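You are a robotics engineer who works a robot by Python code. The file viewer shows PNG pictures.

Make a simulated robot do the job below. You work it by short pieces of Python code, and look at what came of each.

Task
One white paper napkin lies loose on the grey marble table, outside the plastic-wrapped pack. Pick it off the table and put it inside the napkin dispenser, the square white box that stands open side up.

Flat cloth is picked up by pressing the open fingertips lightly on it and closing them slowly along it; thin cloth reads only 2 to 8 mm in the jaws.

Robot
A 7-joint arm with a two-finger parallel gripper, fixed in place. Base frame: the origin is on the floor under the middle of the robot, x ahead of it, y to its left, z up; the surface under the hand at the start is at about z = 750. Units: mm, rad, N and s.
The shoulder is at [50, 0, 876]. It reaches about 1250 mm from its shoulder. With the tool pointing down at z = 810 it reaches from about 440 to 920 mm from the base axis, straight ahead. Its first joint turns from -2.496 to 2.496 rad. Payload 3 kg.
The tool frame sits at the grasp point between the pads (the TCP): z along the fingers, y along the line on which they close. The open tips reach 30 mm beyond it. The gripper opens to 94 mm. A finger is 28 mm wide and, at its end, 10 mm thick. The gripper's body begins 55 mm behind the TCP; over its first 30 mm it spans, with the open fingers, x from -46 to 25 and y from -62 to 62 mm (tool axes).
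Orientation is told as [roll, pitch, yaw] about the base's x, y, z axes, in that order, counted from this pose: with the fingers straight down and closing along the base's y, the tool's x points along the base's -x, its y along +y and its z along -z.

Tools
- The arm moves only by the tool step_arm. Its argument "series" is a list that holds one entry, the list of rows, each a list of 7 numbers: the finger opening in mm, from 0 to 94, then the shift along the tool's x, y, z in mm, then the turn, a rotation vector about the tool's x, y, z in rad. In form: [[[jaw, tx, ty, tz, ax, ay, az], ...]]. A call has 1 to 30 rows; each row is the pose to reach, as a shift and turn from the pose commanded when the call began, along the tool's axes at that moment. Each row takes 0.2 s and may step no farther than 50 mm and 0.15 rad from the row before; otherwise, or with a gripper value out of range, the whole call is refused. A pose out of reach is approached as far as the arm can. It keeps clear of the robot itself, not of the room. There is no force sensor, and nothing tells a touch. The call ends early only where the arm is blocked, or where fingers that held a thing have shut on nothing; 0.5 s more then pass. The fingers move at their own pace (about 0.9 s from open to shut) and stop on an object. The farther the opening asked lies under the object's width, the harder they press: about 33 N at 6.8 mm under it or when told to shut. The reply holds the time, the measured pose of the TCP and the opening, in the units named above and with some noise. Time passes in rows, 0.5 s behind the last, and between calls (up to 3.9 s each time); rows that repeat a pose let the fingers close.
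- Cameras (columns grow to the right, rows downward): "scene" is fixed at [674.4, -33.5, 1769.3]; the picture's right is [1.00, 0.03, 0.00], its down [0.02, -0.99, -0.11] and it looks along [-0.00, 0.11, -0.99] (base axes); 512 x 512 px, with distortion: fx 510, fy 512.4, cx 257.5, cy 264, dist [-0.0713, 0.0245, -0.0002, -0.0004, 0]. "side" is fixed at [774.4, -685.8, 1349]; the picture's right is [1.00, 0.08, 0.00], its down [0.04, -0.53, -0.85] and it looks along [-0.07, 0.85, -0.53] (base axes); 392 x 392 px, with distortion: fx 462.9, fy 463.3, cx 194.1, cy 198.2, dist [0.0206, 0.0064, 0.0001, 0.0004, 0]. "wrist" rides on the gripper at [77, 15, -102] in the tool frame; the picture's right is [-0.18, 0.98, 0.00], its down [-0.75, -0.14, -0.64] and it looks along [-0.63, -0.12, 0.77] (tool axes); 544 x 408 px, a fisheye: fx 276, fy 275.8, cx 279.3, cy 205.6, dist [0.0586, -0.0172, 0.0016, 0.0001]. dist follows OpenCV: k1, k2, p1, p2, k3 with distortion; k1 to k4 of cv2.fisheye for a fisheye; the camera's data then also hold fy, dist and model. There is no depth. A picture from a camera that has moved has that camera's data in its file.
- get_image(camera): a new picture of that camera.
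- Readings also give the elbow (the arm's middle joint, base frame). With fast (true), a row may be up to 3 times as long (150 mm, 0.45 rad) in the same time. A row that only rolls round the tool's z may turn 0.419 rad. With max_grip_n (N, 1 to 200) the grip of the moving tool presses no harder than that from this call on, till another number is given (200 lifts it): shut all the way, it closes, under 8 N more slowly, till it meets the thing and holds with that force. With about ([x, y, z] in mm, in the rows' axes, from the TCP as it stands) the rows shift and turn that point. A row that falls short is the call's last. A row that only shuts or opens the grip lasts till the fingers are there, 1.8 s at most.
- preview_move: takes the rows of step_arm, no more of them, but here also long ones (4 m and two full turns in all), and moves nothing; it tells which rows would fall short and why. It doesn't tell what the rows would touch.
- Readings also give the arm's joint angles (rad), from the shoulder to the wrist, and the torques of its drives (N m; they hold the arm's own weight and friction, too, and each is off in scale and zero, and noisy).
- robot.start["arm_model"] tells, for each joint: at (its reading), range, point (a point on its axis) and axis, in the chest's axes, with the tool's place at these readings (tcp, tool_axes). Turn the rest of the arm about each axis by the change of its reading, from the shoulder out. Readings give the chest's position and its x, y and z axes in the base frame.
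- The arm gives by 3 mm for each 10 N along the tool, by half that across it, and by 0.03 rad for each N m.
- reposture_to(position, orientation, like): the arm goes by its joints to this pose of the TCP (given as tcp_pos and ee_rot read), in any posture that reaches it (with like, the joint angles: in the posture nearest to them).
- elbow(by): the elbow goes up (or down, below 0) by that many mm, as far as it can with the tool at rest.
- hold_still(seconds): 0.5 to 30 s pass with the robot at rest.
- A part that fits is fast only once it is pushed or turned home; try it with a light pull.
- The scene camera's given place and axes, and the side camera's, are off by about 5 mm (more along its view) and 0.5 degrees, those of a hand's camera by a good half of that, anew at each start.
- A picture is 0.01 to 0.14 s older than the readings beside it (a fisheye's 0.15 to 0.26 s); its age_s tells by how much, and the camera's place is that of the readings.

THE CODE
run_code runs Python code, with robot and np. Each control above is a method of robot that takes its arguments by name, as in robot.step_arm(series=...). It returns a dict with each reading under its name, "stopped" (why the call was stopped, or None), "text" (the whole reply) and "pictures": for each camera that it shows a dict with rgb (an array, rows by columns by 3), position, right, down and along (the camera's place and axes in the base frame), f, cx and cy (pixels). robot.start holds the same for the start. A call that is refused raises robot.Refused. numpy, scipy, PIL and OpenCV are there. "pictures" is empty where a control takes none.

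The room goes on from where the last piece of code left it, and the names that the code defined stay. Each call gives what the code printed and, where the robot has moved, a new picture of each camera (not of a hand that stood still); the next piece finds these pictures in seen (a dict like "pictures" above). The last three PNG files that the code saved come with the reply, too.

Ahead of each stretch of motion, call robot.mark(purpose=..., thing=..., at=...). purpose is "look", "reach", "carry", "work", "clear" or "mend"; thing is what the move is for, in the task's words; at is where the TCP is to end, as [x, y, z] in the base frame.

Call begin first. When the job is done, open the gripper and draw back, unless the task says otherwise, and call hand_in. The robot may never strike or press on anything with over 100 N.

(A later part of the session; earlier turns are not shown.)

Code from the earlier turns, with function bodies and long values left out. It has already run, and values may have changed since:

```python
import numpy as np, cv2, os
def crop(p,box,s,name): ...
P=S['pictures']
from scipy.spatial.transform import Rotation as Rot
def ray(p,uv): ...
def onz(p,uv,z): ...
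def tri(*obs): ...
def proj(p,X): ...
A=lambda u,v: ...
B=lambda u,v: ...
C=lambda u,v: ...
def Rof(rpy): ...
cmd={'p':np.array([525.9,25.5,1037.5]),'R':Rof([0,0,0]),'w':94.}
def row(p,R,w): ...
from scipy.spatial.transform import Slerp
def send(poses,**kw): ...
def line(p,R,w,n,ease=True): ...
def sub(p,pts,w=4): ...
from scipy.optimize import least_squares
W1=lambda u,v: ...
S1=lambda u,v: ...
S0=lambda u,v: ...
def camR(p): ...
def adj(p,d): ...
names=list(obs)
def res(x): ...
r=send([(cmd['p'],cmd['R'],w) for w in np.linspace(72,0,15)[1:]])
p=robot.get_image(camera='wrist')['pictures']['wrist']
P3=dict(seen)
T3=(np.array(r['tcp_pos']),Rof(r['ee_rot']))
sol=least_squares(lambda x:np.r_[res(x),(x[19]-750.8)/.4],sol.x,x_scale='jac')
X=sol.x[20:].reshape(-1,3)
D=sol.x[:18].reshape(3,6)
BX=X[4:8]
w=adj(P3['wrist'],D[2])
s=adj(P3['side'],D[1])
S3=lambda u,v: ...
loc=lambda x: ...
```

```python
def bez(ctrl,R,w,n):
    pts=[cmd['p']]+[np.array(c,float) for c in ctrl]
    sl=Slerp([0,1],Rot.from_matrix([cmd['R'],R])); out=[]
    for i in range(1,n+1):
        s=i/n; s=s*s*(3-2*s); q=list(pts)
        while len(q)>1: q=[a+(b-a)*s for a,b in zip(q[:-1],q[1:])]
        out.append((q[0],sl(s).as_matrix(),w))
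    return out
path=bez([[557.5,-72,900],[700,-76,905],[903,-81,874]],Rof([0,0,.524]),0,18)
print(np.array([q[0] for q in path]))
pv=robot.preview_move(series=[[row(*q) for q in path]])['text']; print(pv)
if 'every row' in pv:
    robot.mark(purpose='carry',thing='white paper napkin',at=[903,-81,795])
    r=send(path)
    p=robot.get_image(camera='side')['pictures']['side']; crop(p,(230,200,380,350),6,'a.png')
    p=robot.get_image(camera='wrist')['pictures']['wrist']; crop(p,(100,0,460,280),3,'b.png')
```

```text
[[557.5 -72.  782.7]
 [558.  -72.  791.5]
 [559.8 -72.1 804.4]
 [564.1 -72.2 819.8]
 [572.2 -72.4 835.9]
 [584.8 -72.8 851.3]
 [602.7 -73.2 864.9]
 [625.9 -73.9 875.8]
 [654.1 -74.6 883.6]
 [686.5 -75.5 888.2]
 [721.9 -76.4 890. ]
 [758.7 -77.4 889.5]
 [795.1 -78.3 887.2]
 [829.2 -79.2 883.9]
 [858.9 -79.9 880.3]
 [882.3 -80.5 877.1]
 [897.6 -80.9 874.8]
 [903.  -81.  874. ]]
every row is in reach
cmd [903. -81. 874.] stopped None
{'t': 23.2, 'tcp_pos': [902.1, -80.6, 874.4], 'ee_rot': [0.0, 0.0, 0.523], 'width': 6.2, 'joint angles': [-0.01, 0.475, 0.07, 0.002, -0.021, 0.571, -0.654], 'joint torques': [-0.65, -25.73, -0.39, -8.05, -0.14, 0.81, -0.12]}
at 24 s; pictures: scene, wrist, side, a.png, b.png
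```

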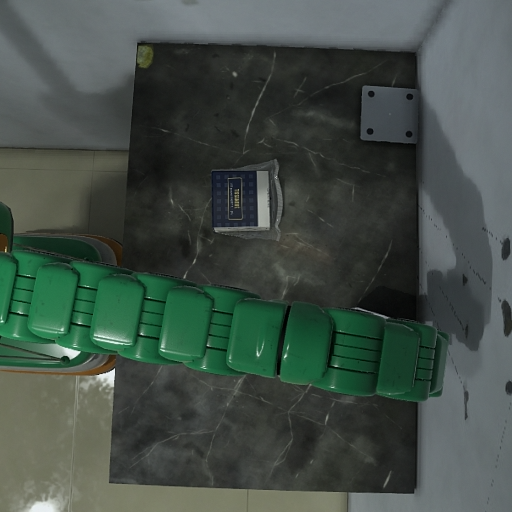

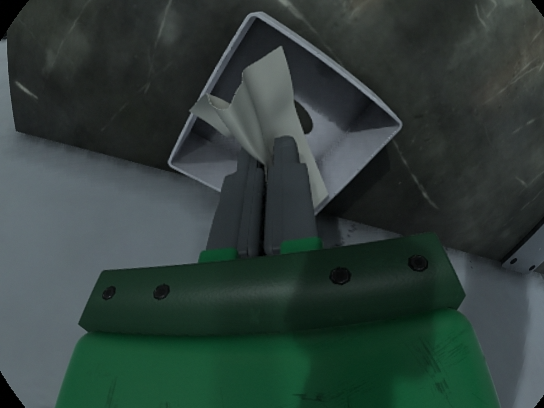

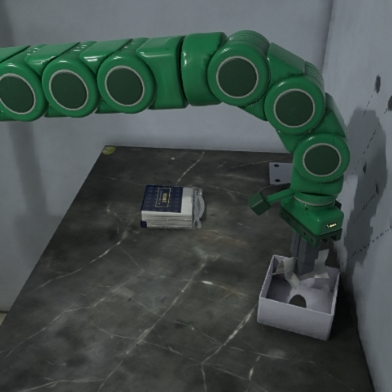

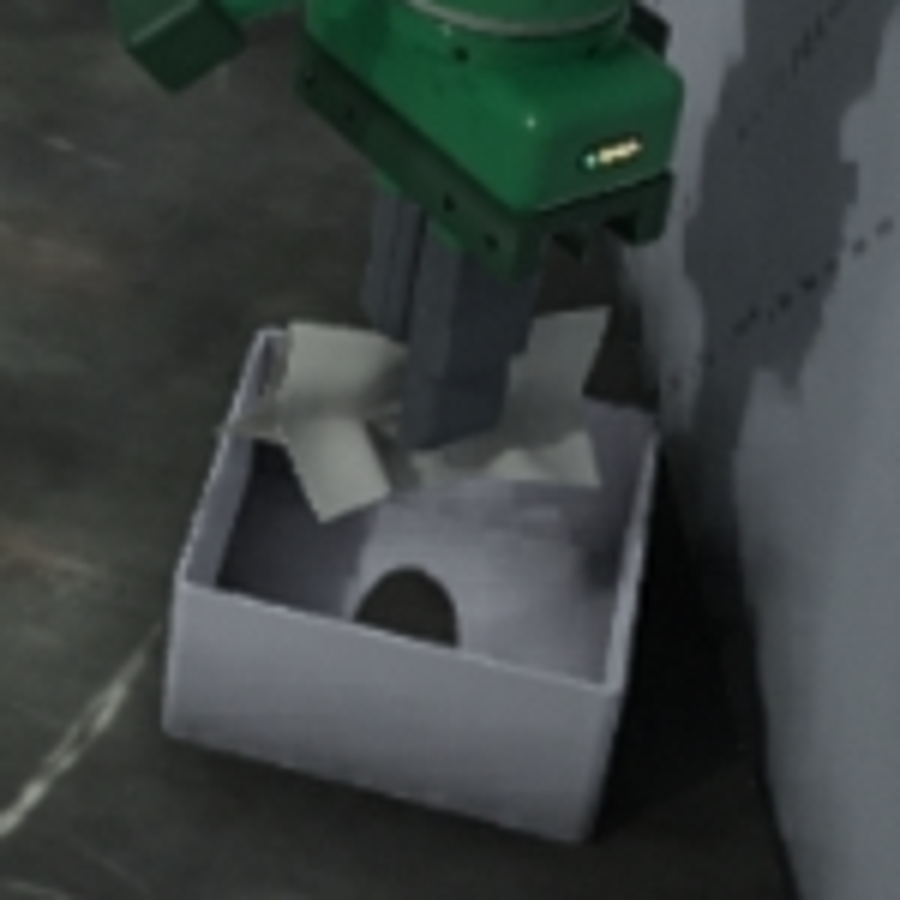

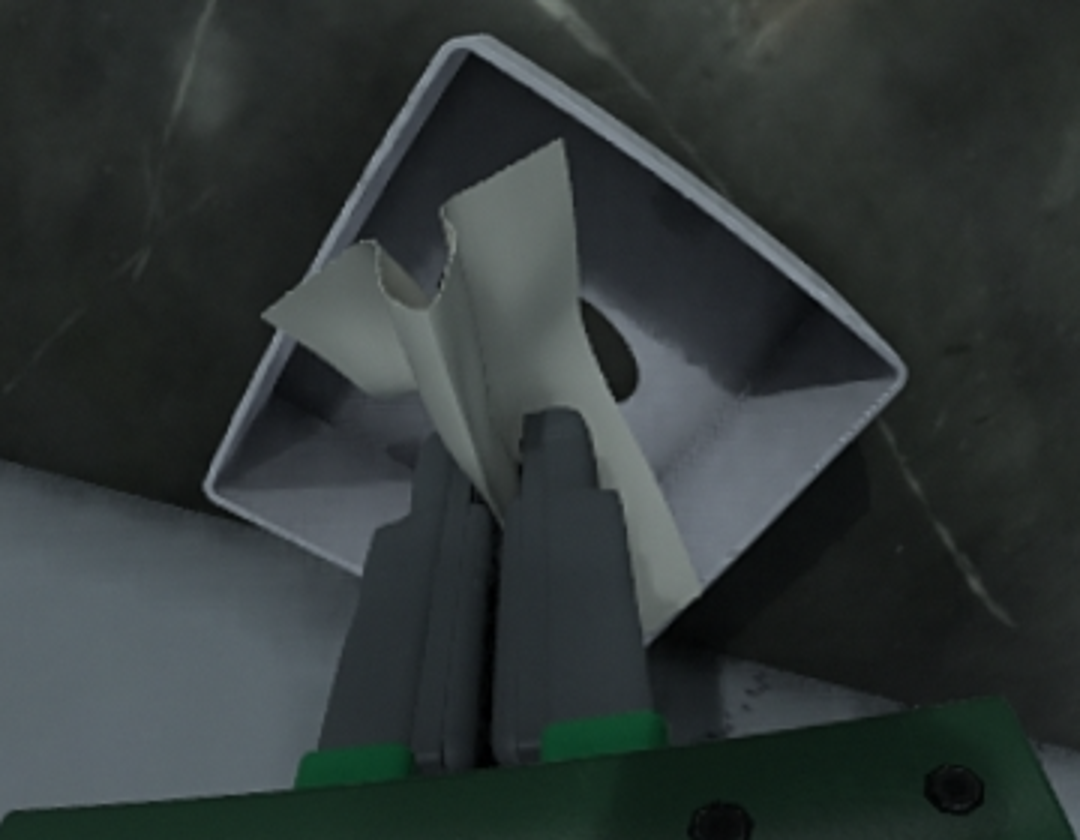

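```python
P4=dict(seen); T4=(np.array(r['tcp_pos']),Rof(r['ee_rot']))
w=adj(P4['wrist'],D[2]); s=adj(P4['side'],D[1])
S4=lambda u,v:(230+(u+.5)/6-.5,200+(v+.5)/6-.5)
loc=lambda x:T4[1].T@(x-T4[0])
for uv,b in [(W1(455,36),B(1048,285)),(W1(908,374),B(1118,72)),(W1(203,490),B(1415,377))]:
    print(onz(w,uv,809),tri((w,uv),(s,b)))
print('box in tool',[loc(b) for b in BX])
Rb=Rot.from_euler('z',-15,degrees=True).as_matrix(); cb=BX.mean(0)
for a,b in [(W1(563,138),S4(217,431)),(W1(261,316),S4(322,522)),(W1(450,250),S4(290,322)),(W1(425,308),S4(290,322)),(W1(372,241),S4(290,430)),(W1(372,394),S4(390,490))]:
    x,e=tri((w,a),(s,b)); print(loc(x),e,'box',Rb.T@(x-cb))
for b in [S4(607,309),S4(599,485),S4(587,433)]:
    for z in (835,845,855,870):
        x=onz(s,b,z); print(z,loc(x),'box',Rb.T@(x-cb),proj(w,x))
for a in [W1(701,594),W1(648,645)]:
    for z in (825,835,845):
        x=onz(w,a,z); print(z,loc(x),'box',Rb.T@(x-cb),(proj(s,x)-[230,200])*6)
ims=[robot.get_image(camera='side')['pictures']['side']['rgb'].astype(float) for i in range(4)]
m=np.clip(np.mean(ims,0)*1.8,0,255).astype(np.uint8)
crop({'rgb':m},(255,230,345,310),11,'a.png')
```

```text
[ 835.9 -115.4  809. ] (array([ 834.8, -115.5,  807.1]), [1.3, 1.3])
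[865.5  -3.6 809. ] (array([864.1,  -3.9, 809. ]), [1.3, 1.3])
[ 947.2 -145.5  809. ] (array([ 947.1, -146. ,  807.7]), [0.9, 0.9])
box in tool [array([-4.1, 85.2, 65.1]), array([-87.8,   2.8,  66.6]), array([ -4.1, -80.7,  64.8]), array([78.3,  2.7, 65.6])]
[57.3 18.7 32. ] [0.8, 0.8] box [-55.  -32.1  33.5]
[ 48.6 -28.9  25.3] [7.7, 7.7] box [-15.3 -59.6  40.3]
[ 51.9   4.3 -14.1] [2.0, 2.0] box [-41.1 -38.5  79.6]
[ 49.9   2.1 -16. ] [1.1, 1.1] box [-38.1 -38.7  81.5]
[52.6 -7.8 12. ] [1.7, 1.7] box [-33.  -47.6  53.5]
[ 24.7 -19.7  32.4] [3.5, 3.5] box [ -4.9 -36.3  33.1]
835 [-80.4  23.6  39.4] box [38.9 68.6 26.1] [[325.7 242.6]]
845 [-70.8  14.2  29.4] box [38.7 55.2 36.1] [[312.9 245.9]]
855 [-61.2   4.8  19.4] box [38.5 41.8 46.1] [[298.3 249.7]]
870 [-46.8  -9.2   4.4] box [38.3 21.6 61.1] [[271.7 256.3]]
835 [-28.9 -36.2  39.4] box [ 44.7 -10.   26.1] [[226.4 200.9]]
845 [-20.3 -44.4  29.4] box [ 44.4 -21.9  36.1] [[207.  202.5]]
855 [-11.7 -52.6  19.4] box [ 44.1 -33.8  46.1] [[185.2 204.2]]
870 [  1.2 -64.9   4.4] box [ 43.6 -51.6  61.1] [[147.7 207.3]]
835 [-39.7 -17.9  39.4] box [39.3 10.5 26.1] [[257.8 209.4]]
845 [-30.8 -26.4  29.4] box [39.2 -1.8 36.1] [[239.9 211.3]]
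855 [-22.  -35.   19.4] box [ 39.  -14.1  46.1] [[219.6 213.4]]
870 [ -8.8 -47.8   4.4] box [ 38.7 -32.5  61.1] [[183.8 217.2]]
825 [-47.1  32.6  49.4] box [ 9.  51.5 16.1] [[488.4 345.6]]
835 [-38.9  31.6  39.4] box [ 3.8 45.  26.1] [[472.1 328.4]]
845 [-30.6  30.6  29.4] box [-1.3 38.5 36.1] [[455.4 310.8]]
825 [-60.4  19.   49.4] box [28.  51.3 16.1] [[554.5 360.4]]
835 [-51.3  18.9  39.4] box [21.5 44.8 26.1] [[534.2 342.2]]
845 [-42.1  18.9  29.4] box [15.1 38.3 36.1] [[513.5 323.6]]
at 28 s; pictures: a.png
```

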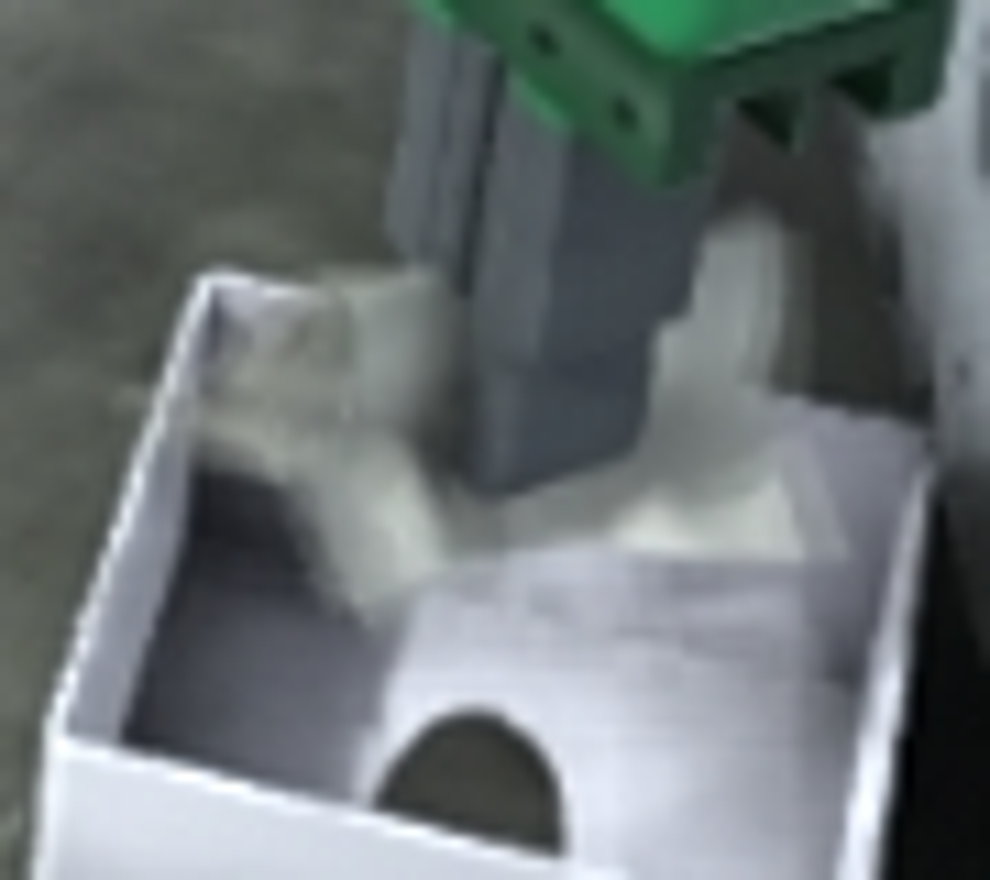

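```python
pw=robot.get_image(camera='wrist')['pictures']['wrist']; ps=robot.get_image(camera='side')['pictures']['side']
tiles=[np.clip(i[230:310,255:345]*1.7,0,255).astype(np.uint8) for i in [P4['side']['rgb'].astype(float)]+ims+[ps['rgb'].astype(float)]]
m=np.vstack([np.hstack(tiles[:3]),np.hstack(tiles[3:])])
crop({'rgb':m},(0,0,270,160),5,'a.png')
crop(pw,(100,0,460,280),3,'b.png'); crop(ps,(230,200,380,350),6,'c.png')
```

```text
at 32 s; pictures: a.png, b.png, c.png
```

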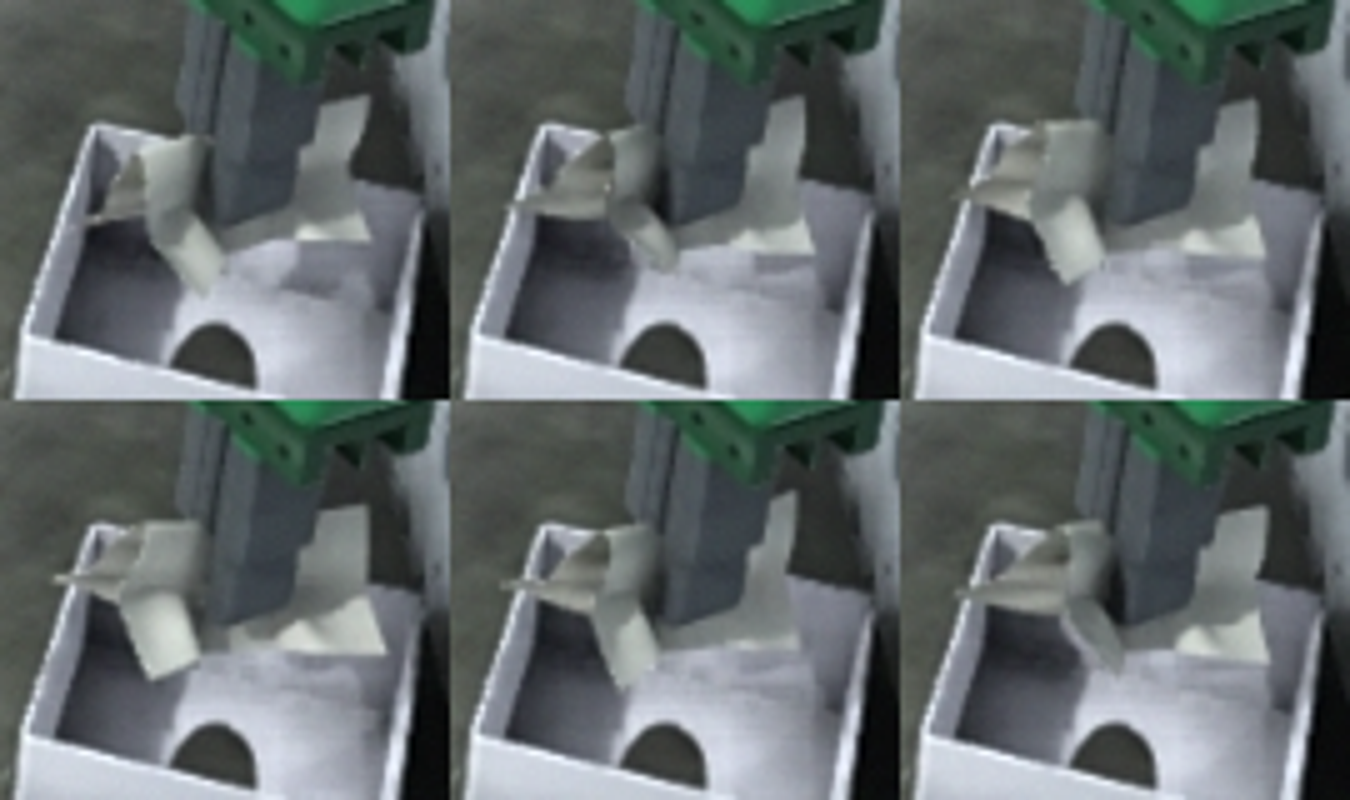

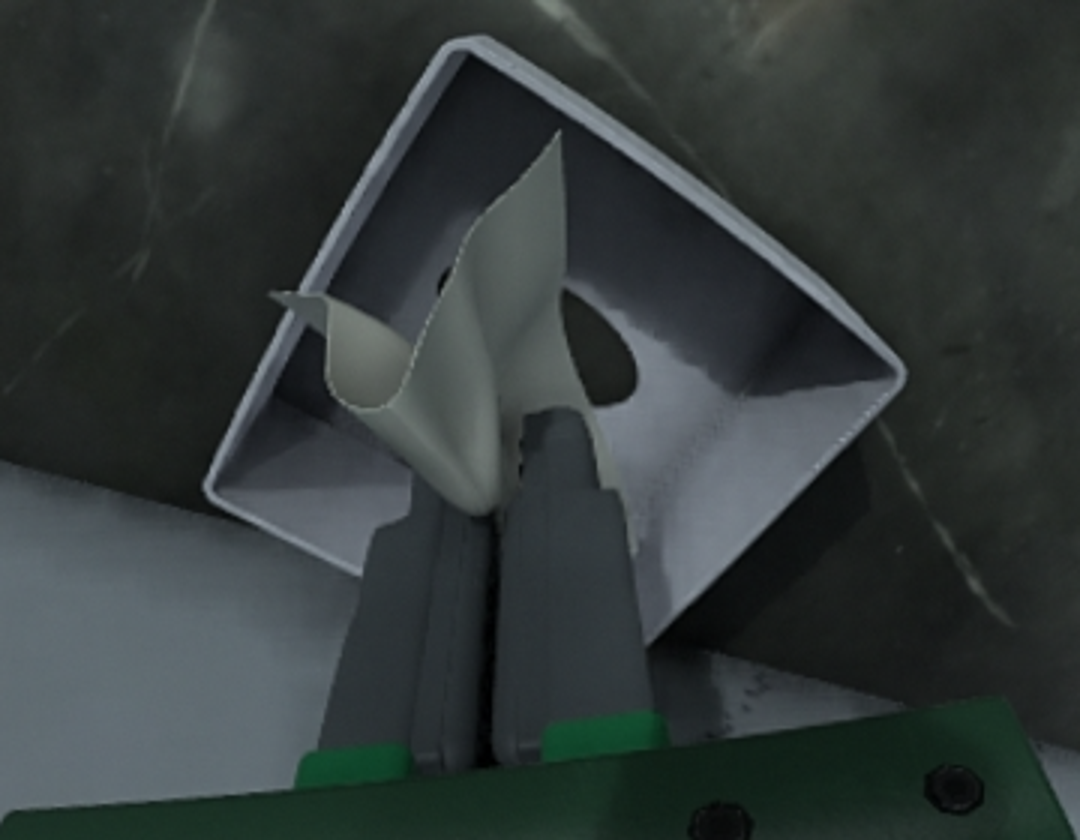

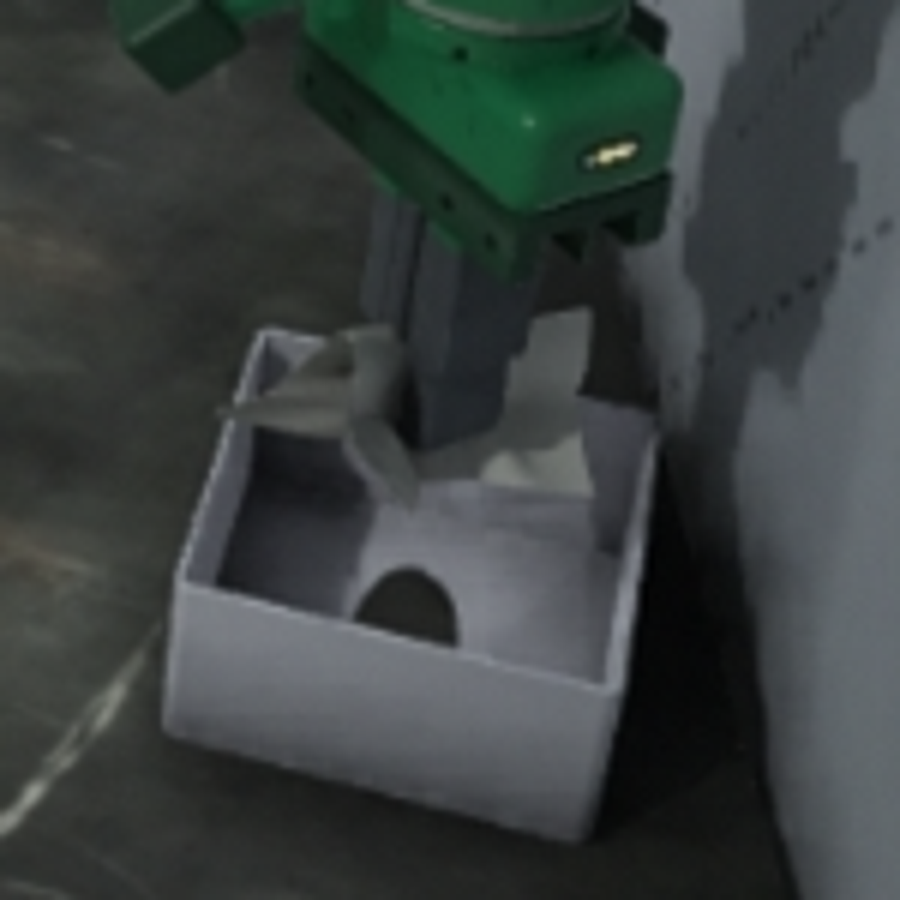

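```python
robot.mark(purpose='carry',thing='white paper napkin',at=[907,-76,791])
r=send(bez([[910,-75,850],[910,-75,825],[907,-76,791]],cmd['R'],0,9))
pw=robot.get_image(camera='wrist')['pictures']['wrist']; ps=robot.get_image(camera='side')['pictures']['side']
crop(pw,(60,0,500,280),2,'b.png'); crop(ps,(230,200,380,350),6,'c.png')
```

```text
cmd [907. -76. 791.] stopped None
{'t': 34.6, 'tcp_pos': [906.7, -75.5, 789.5], 'ee_rot': [0.0, 0.0, 0.523], 'width': 6.3, 'joint angles': [-0.01, 0.504, 0.068, 0.014, -0.007, 0.524, -0.646], 'joint torques': [-0.22, -27.81, -0.01, -4.91, -0.1, 0.01, -0.07]}
at 35 s; pictures: scene, wrist, side, b.png, c.png
```

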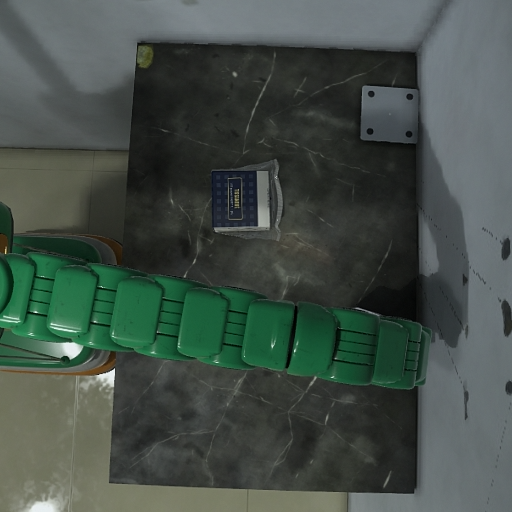

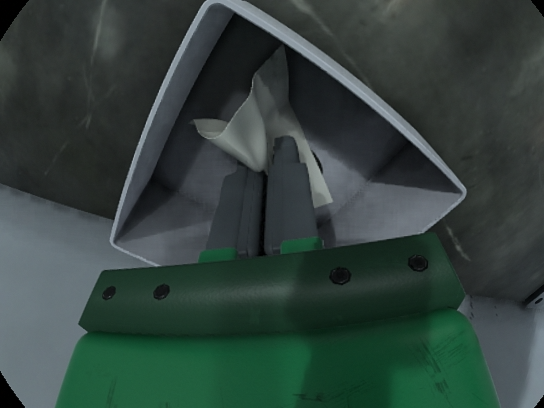

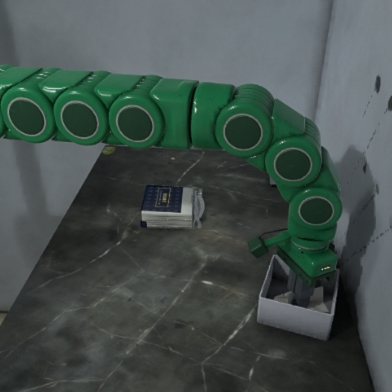

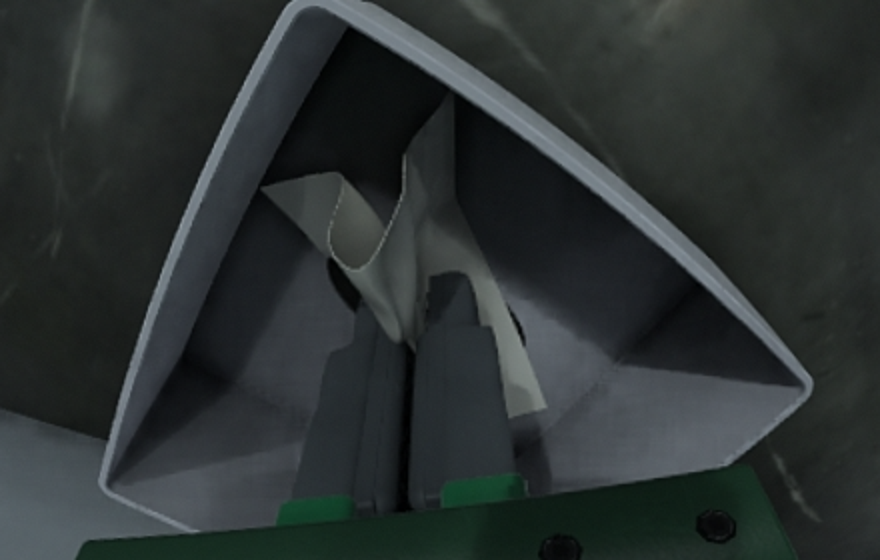

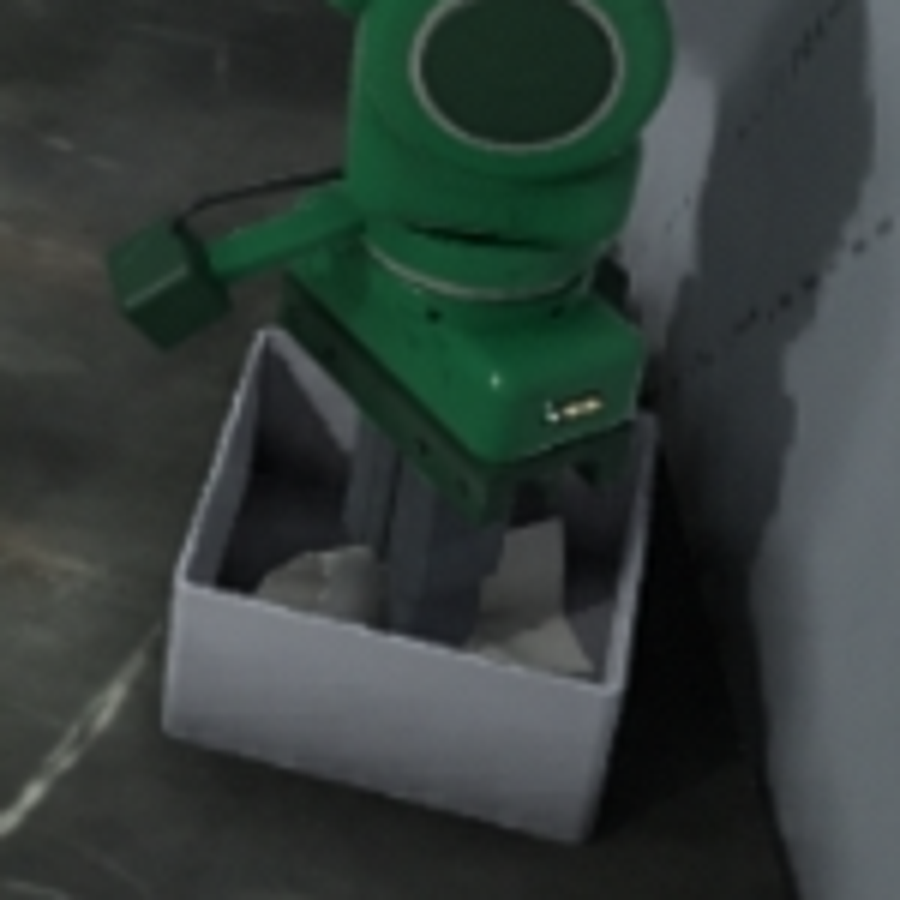

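```python
robot.mark(purpose='clear',thing='white paper napkin',at=[907,-76,791])
r=send([(cmd['p'],cmd['R'],60)])
pw=robot.get_image(camera='wrist')['pictures']['wrist']; ps=robot.get_image(camera='side')['pictures']['side']
crop(pw,(60,0,500,280),2,'b.png'); crop(ps,(230,200,380,350),6,'c.png')
```

```text
cmd [907. -76. 791.] stopped None
{'t': 35.9, 'tcp_pos': [907.0, -75.5, 790.0], 'ee_rot': [0.0, 0.0, 0.523], 'width': 59.7, 'joint angles': [-0.01, 0.504, 0.068, 0.014, -0.007, 0.524, -0.646], 'joint torques': [0.05, -28.42, -0.17, -5.54, -0.05, 0.04, -0.13]}
at 36 s; pictures: scene, wrist, side, b.png, c.png
```

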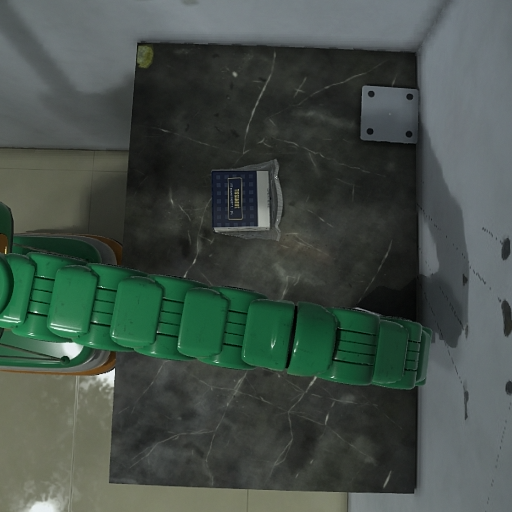

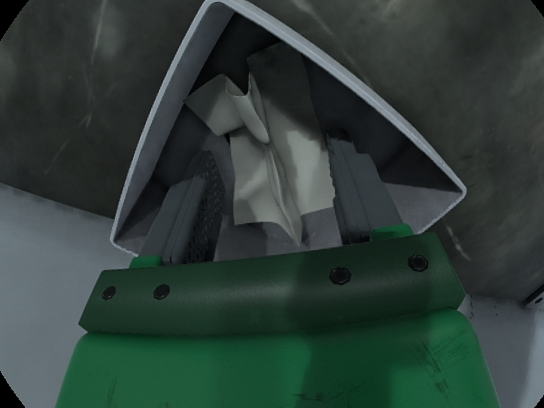

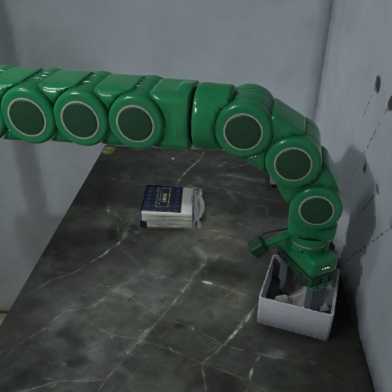

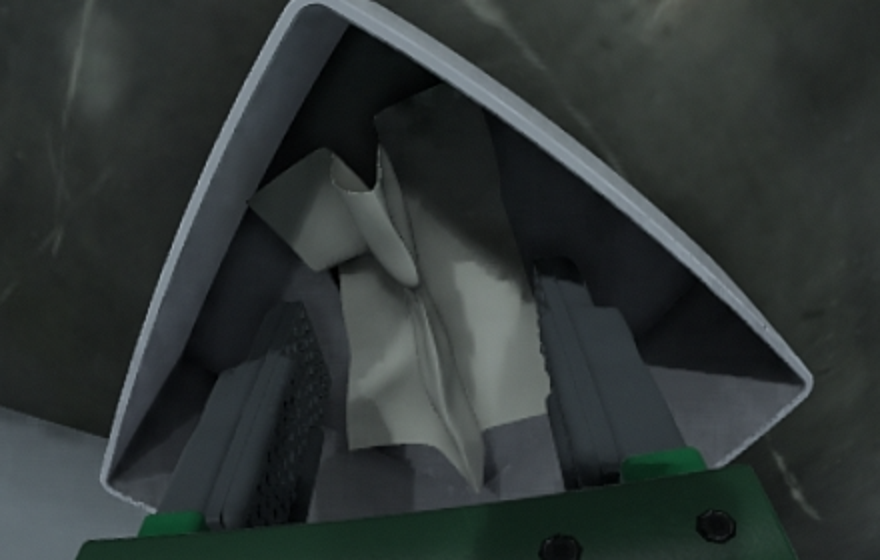

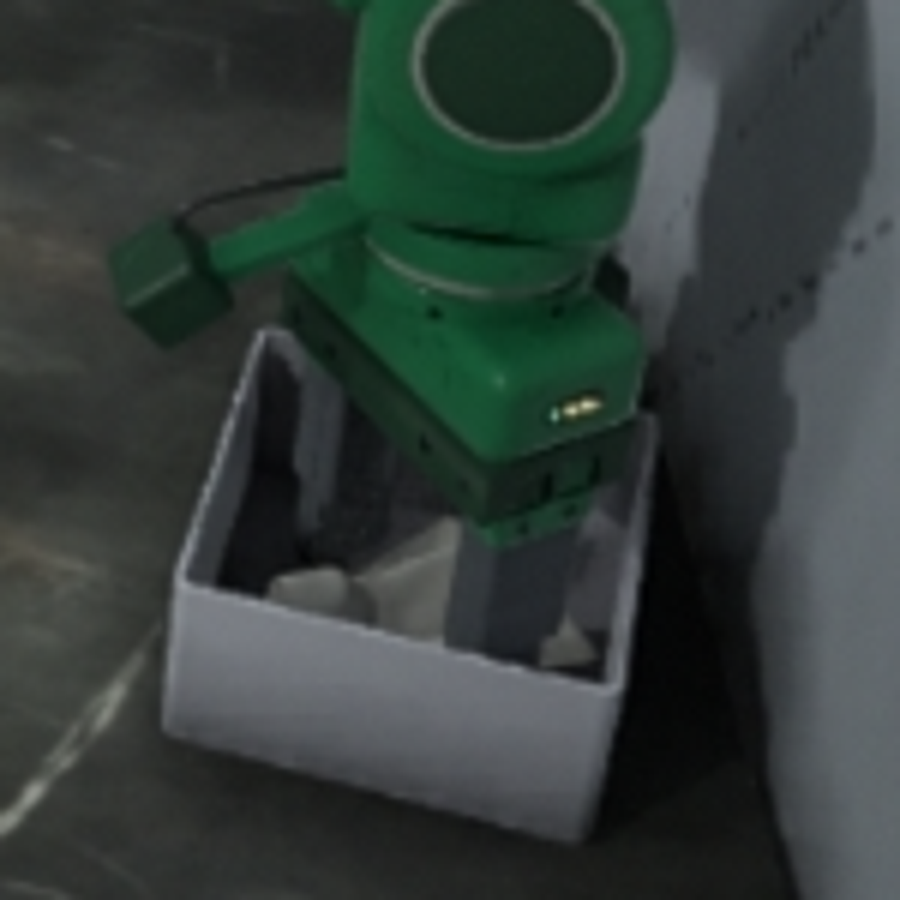

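```python
path=bez([[907,-76,850],[907,-76,900],[890,-74,950],[750,-60,960]],cmd['R'],60,14)
path=[(p,R,94 if p[2]>875 else 60) for p,R,w_ in path]
print(np.array([q[0] for q in path]))
pv=robot.preview_move(series=[[row(*q) for q in path]])['text']; print(pv)
if 'every row' in pv:
    robot.mark(purpose='clear',thing='napkin dispenser',at=[750,-60,960])
    r=send(path)
    pc=robot.get_image(camera='scene')['pictures']['scene']; ps=robot.get_image(camera='side')['pictures']['side']
    crop({'rgb':np.hstack([P['scene']['rgb'][290:400,320:430],pc['rgb'][290:400,320:430]])},(0,0,220,110),6,'b.png'); crop(ps,(230,200,380,350),6,'c.png')
```

```text
[[907.  -76.  794.4]
 [907.  -76.  803.9]
 [906.9 -76.  818.2]
 [906.3 -75.9 835.9]
 [904.7 -75.7 855.8]
 [900.7 -75.3 876.5]
 [892.9 -74.5 896.9]
 [879.8 -73.1 915.7]
 [860.4 -71.1 931.5]
 [835.2 -68.6 943.8]
 [806.5 -65.7 952.2]
 [778.8 -62.9 957.1]
 [758.  -60.8 959.4]
 [750.  -60.  960. ]]
every row is in reach
cmd [750. -60. 960.] stopped None
{'t': 39.2, 'tcp_pos': [749.0, -61.0, 961.3], 'ee_rot': [-0.003, -0.004, 0.522], 'width': 93.7, 'joint angles': [0.014, 0.258, 0.059, 0.284, -0.089, 0.407, -0.588], 'joint torques': [-0.84, -24.3, -1.43, -3.18, 0.02, -0.66, -0.11]}
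at 39 s; pictures: scene, wrist, side, b.png, c.png
```

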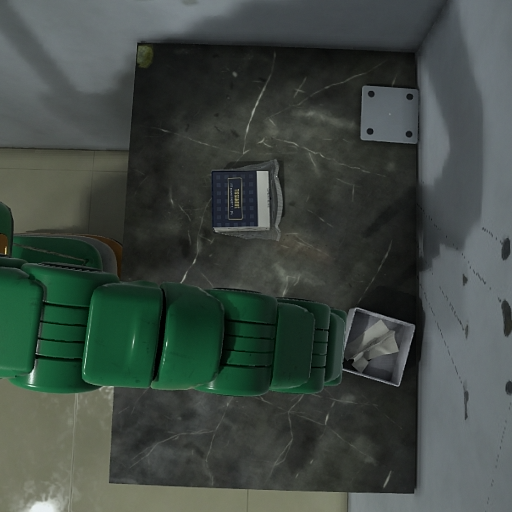

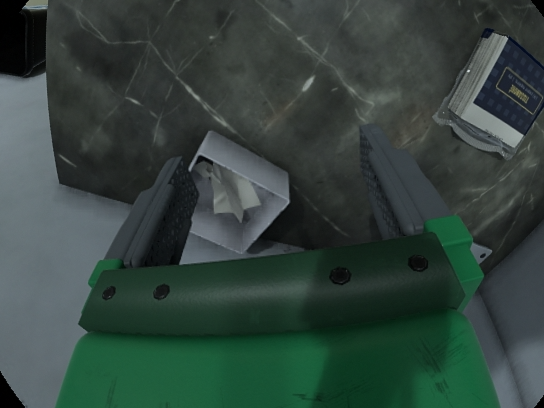

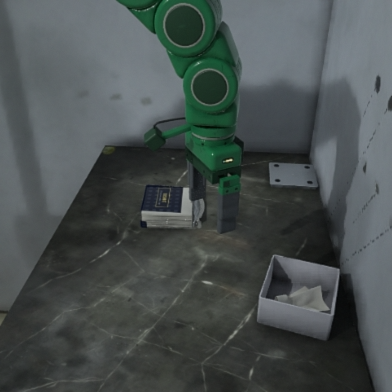

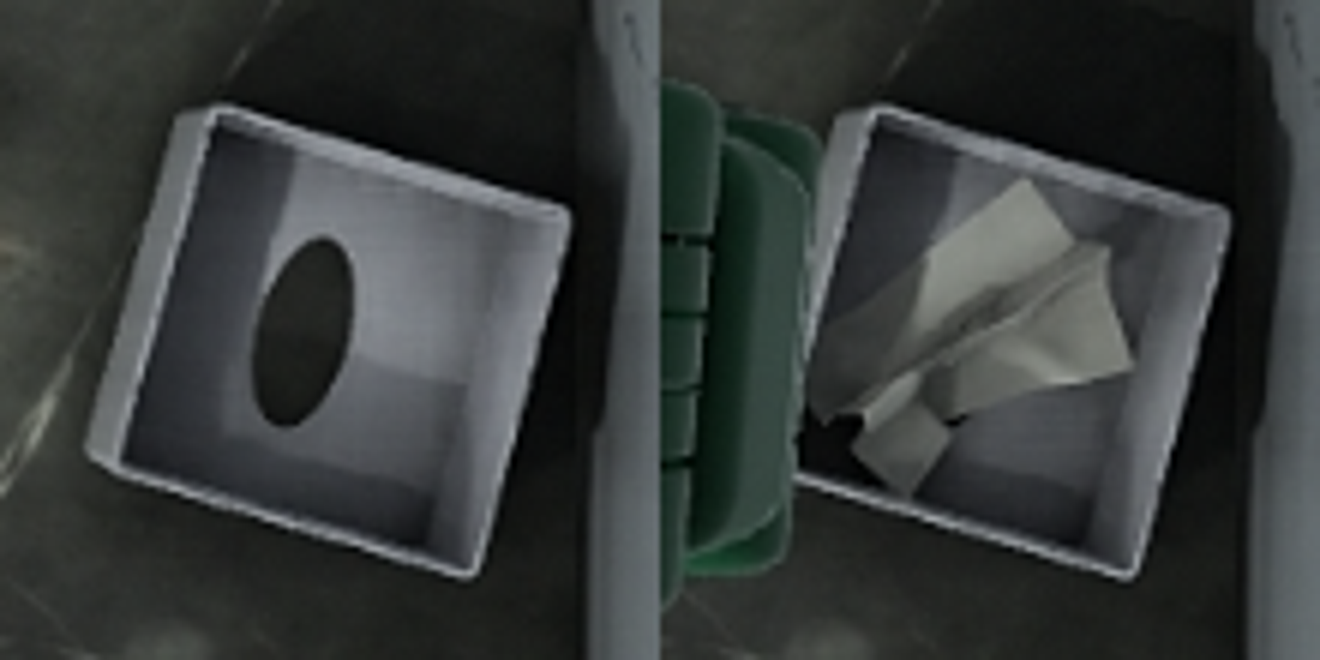

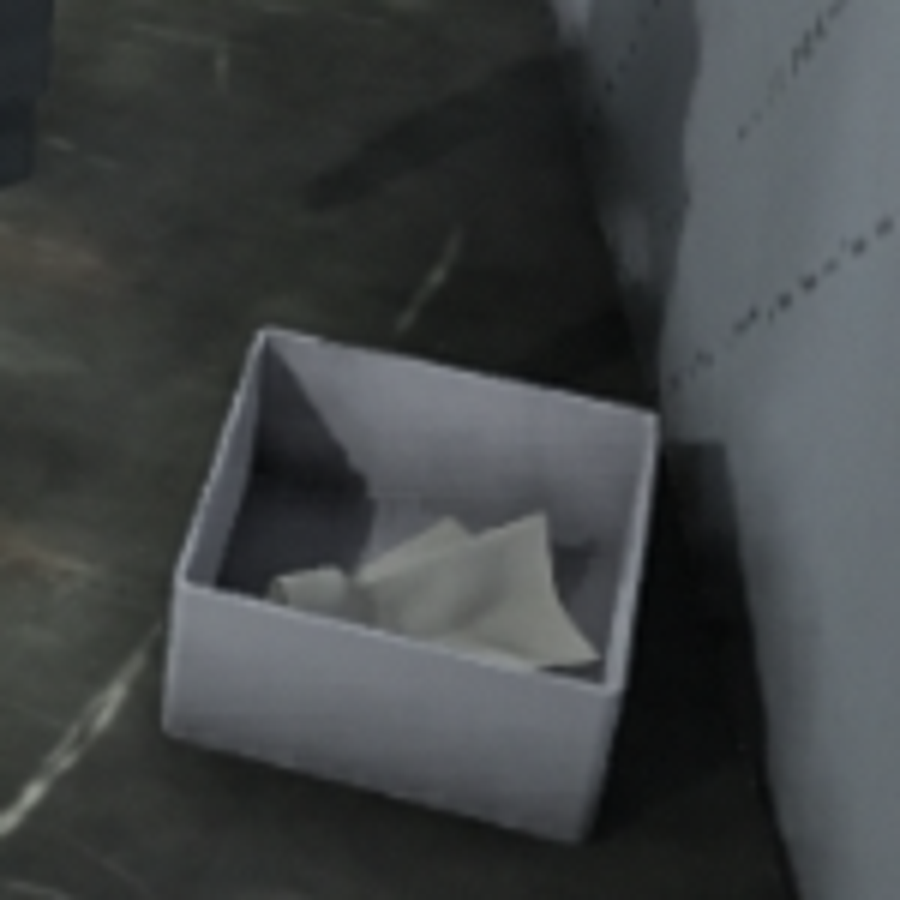

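Request:
hand_in()

```text
Handed in.
```

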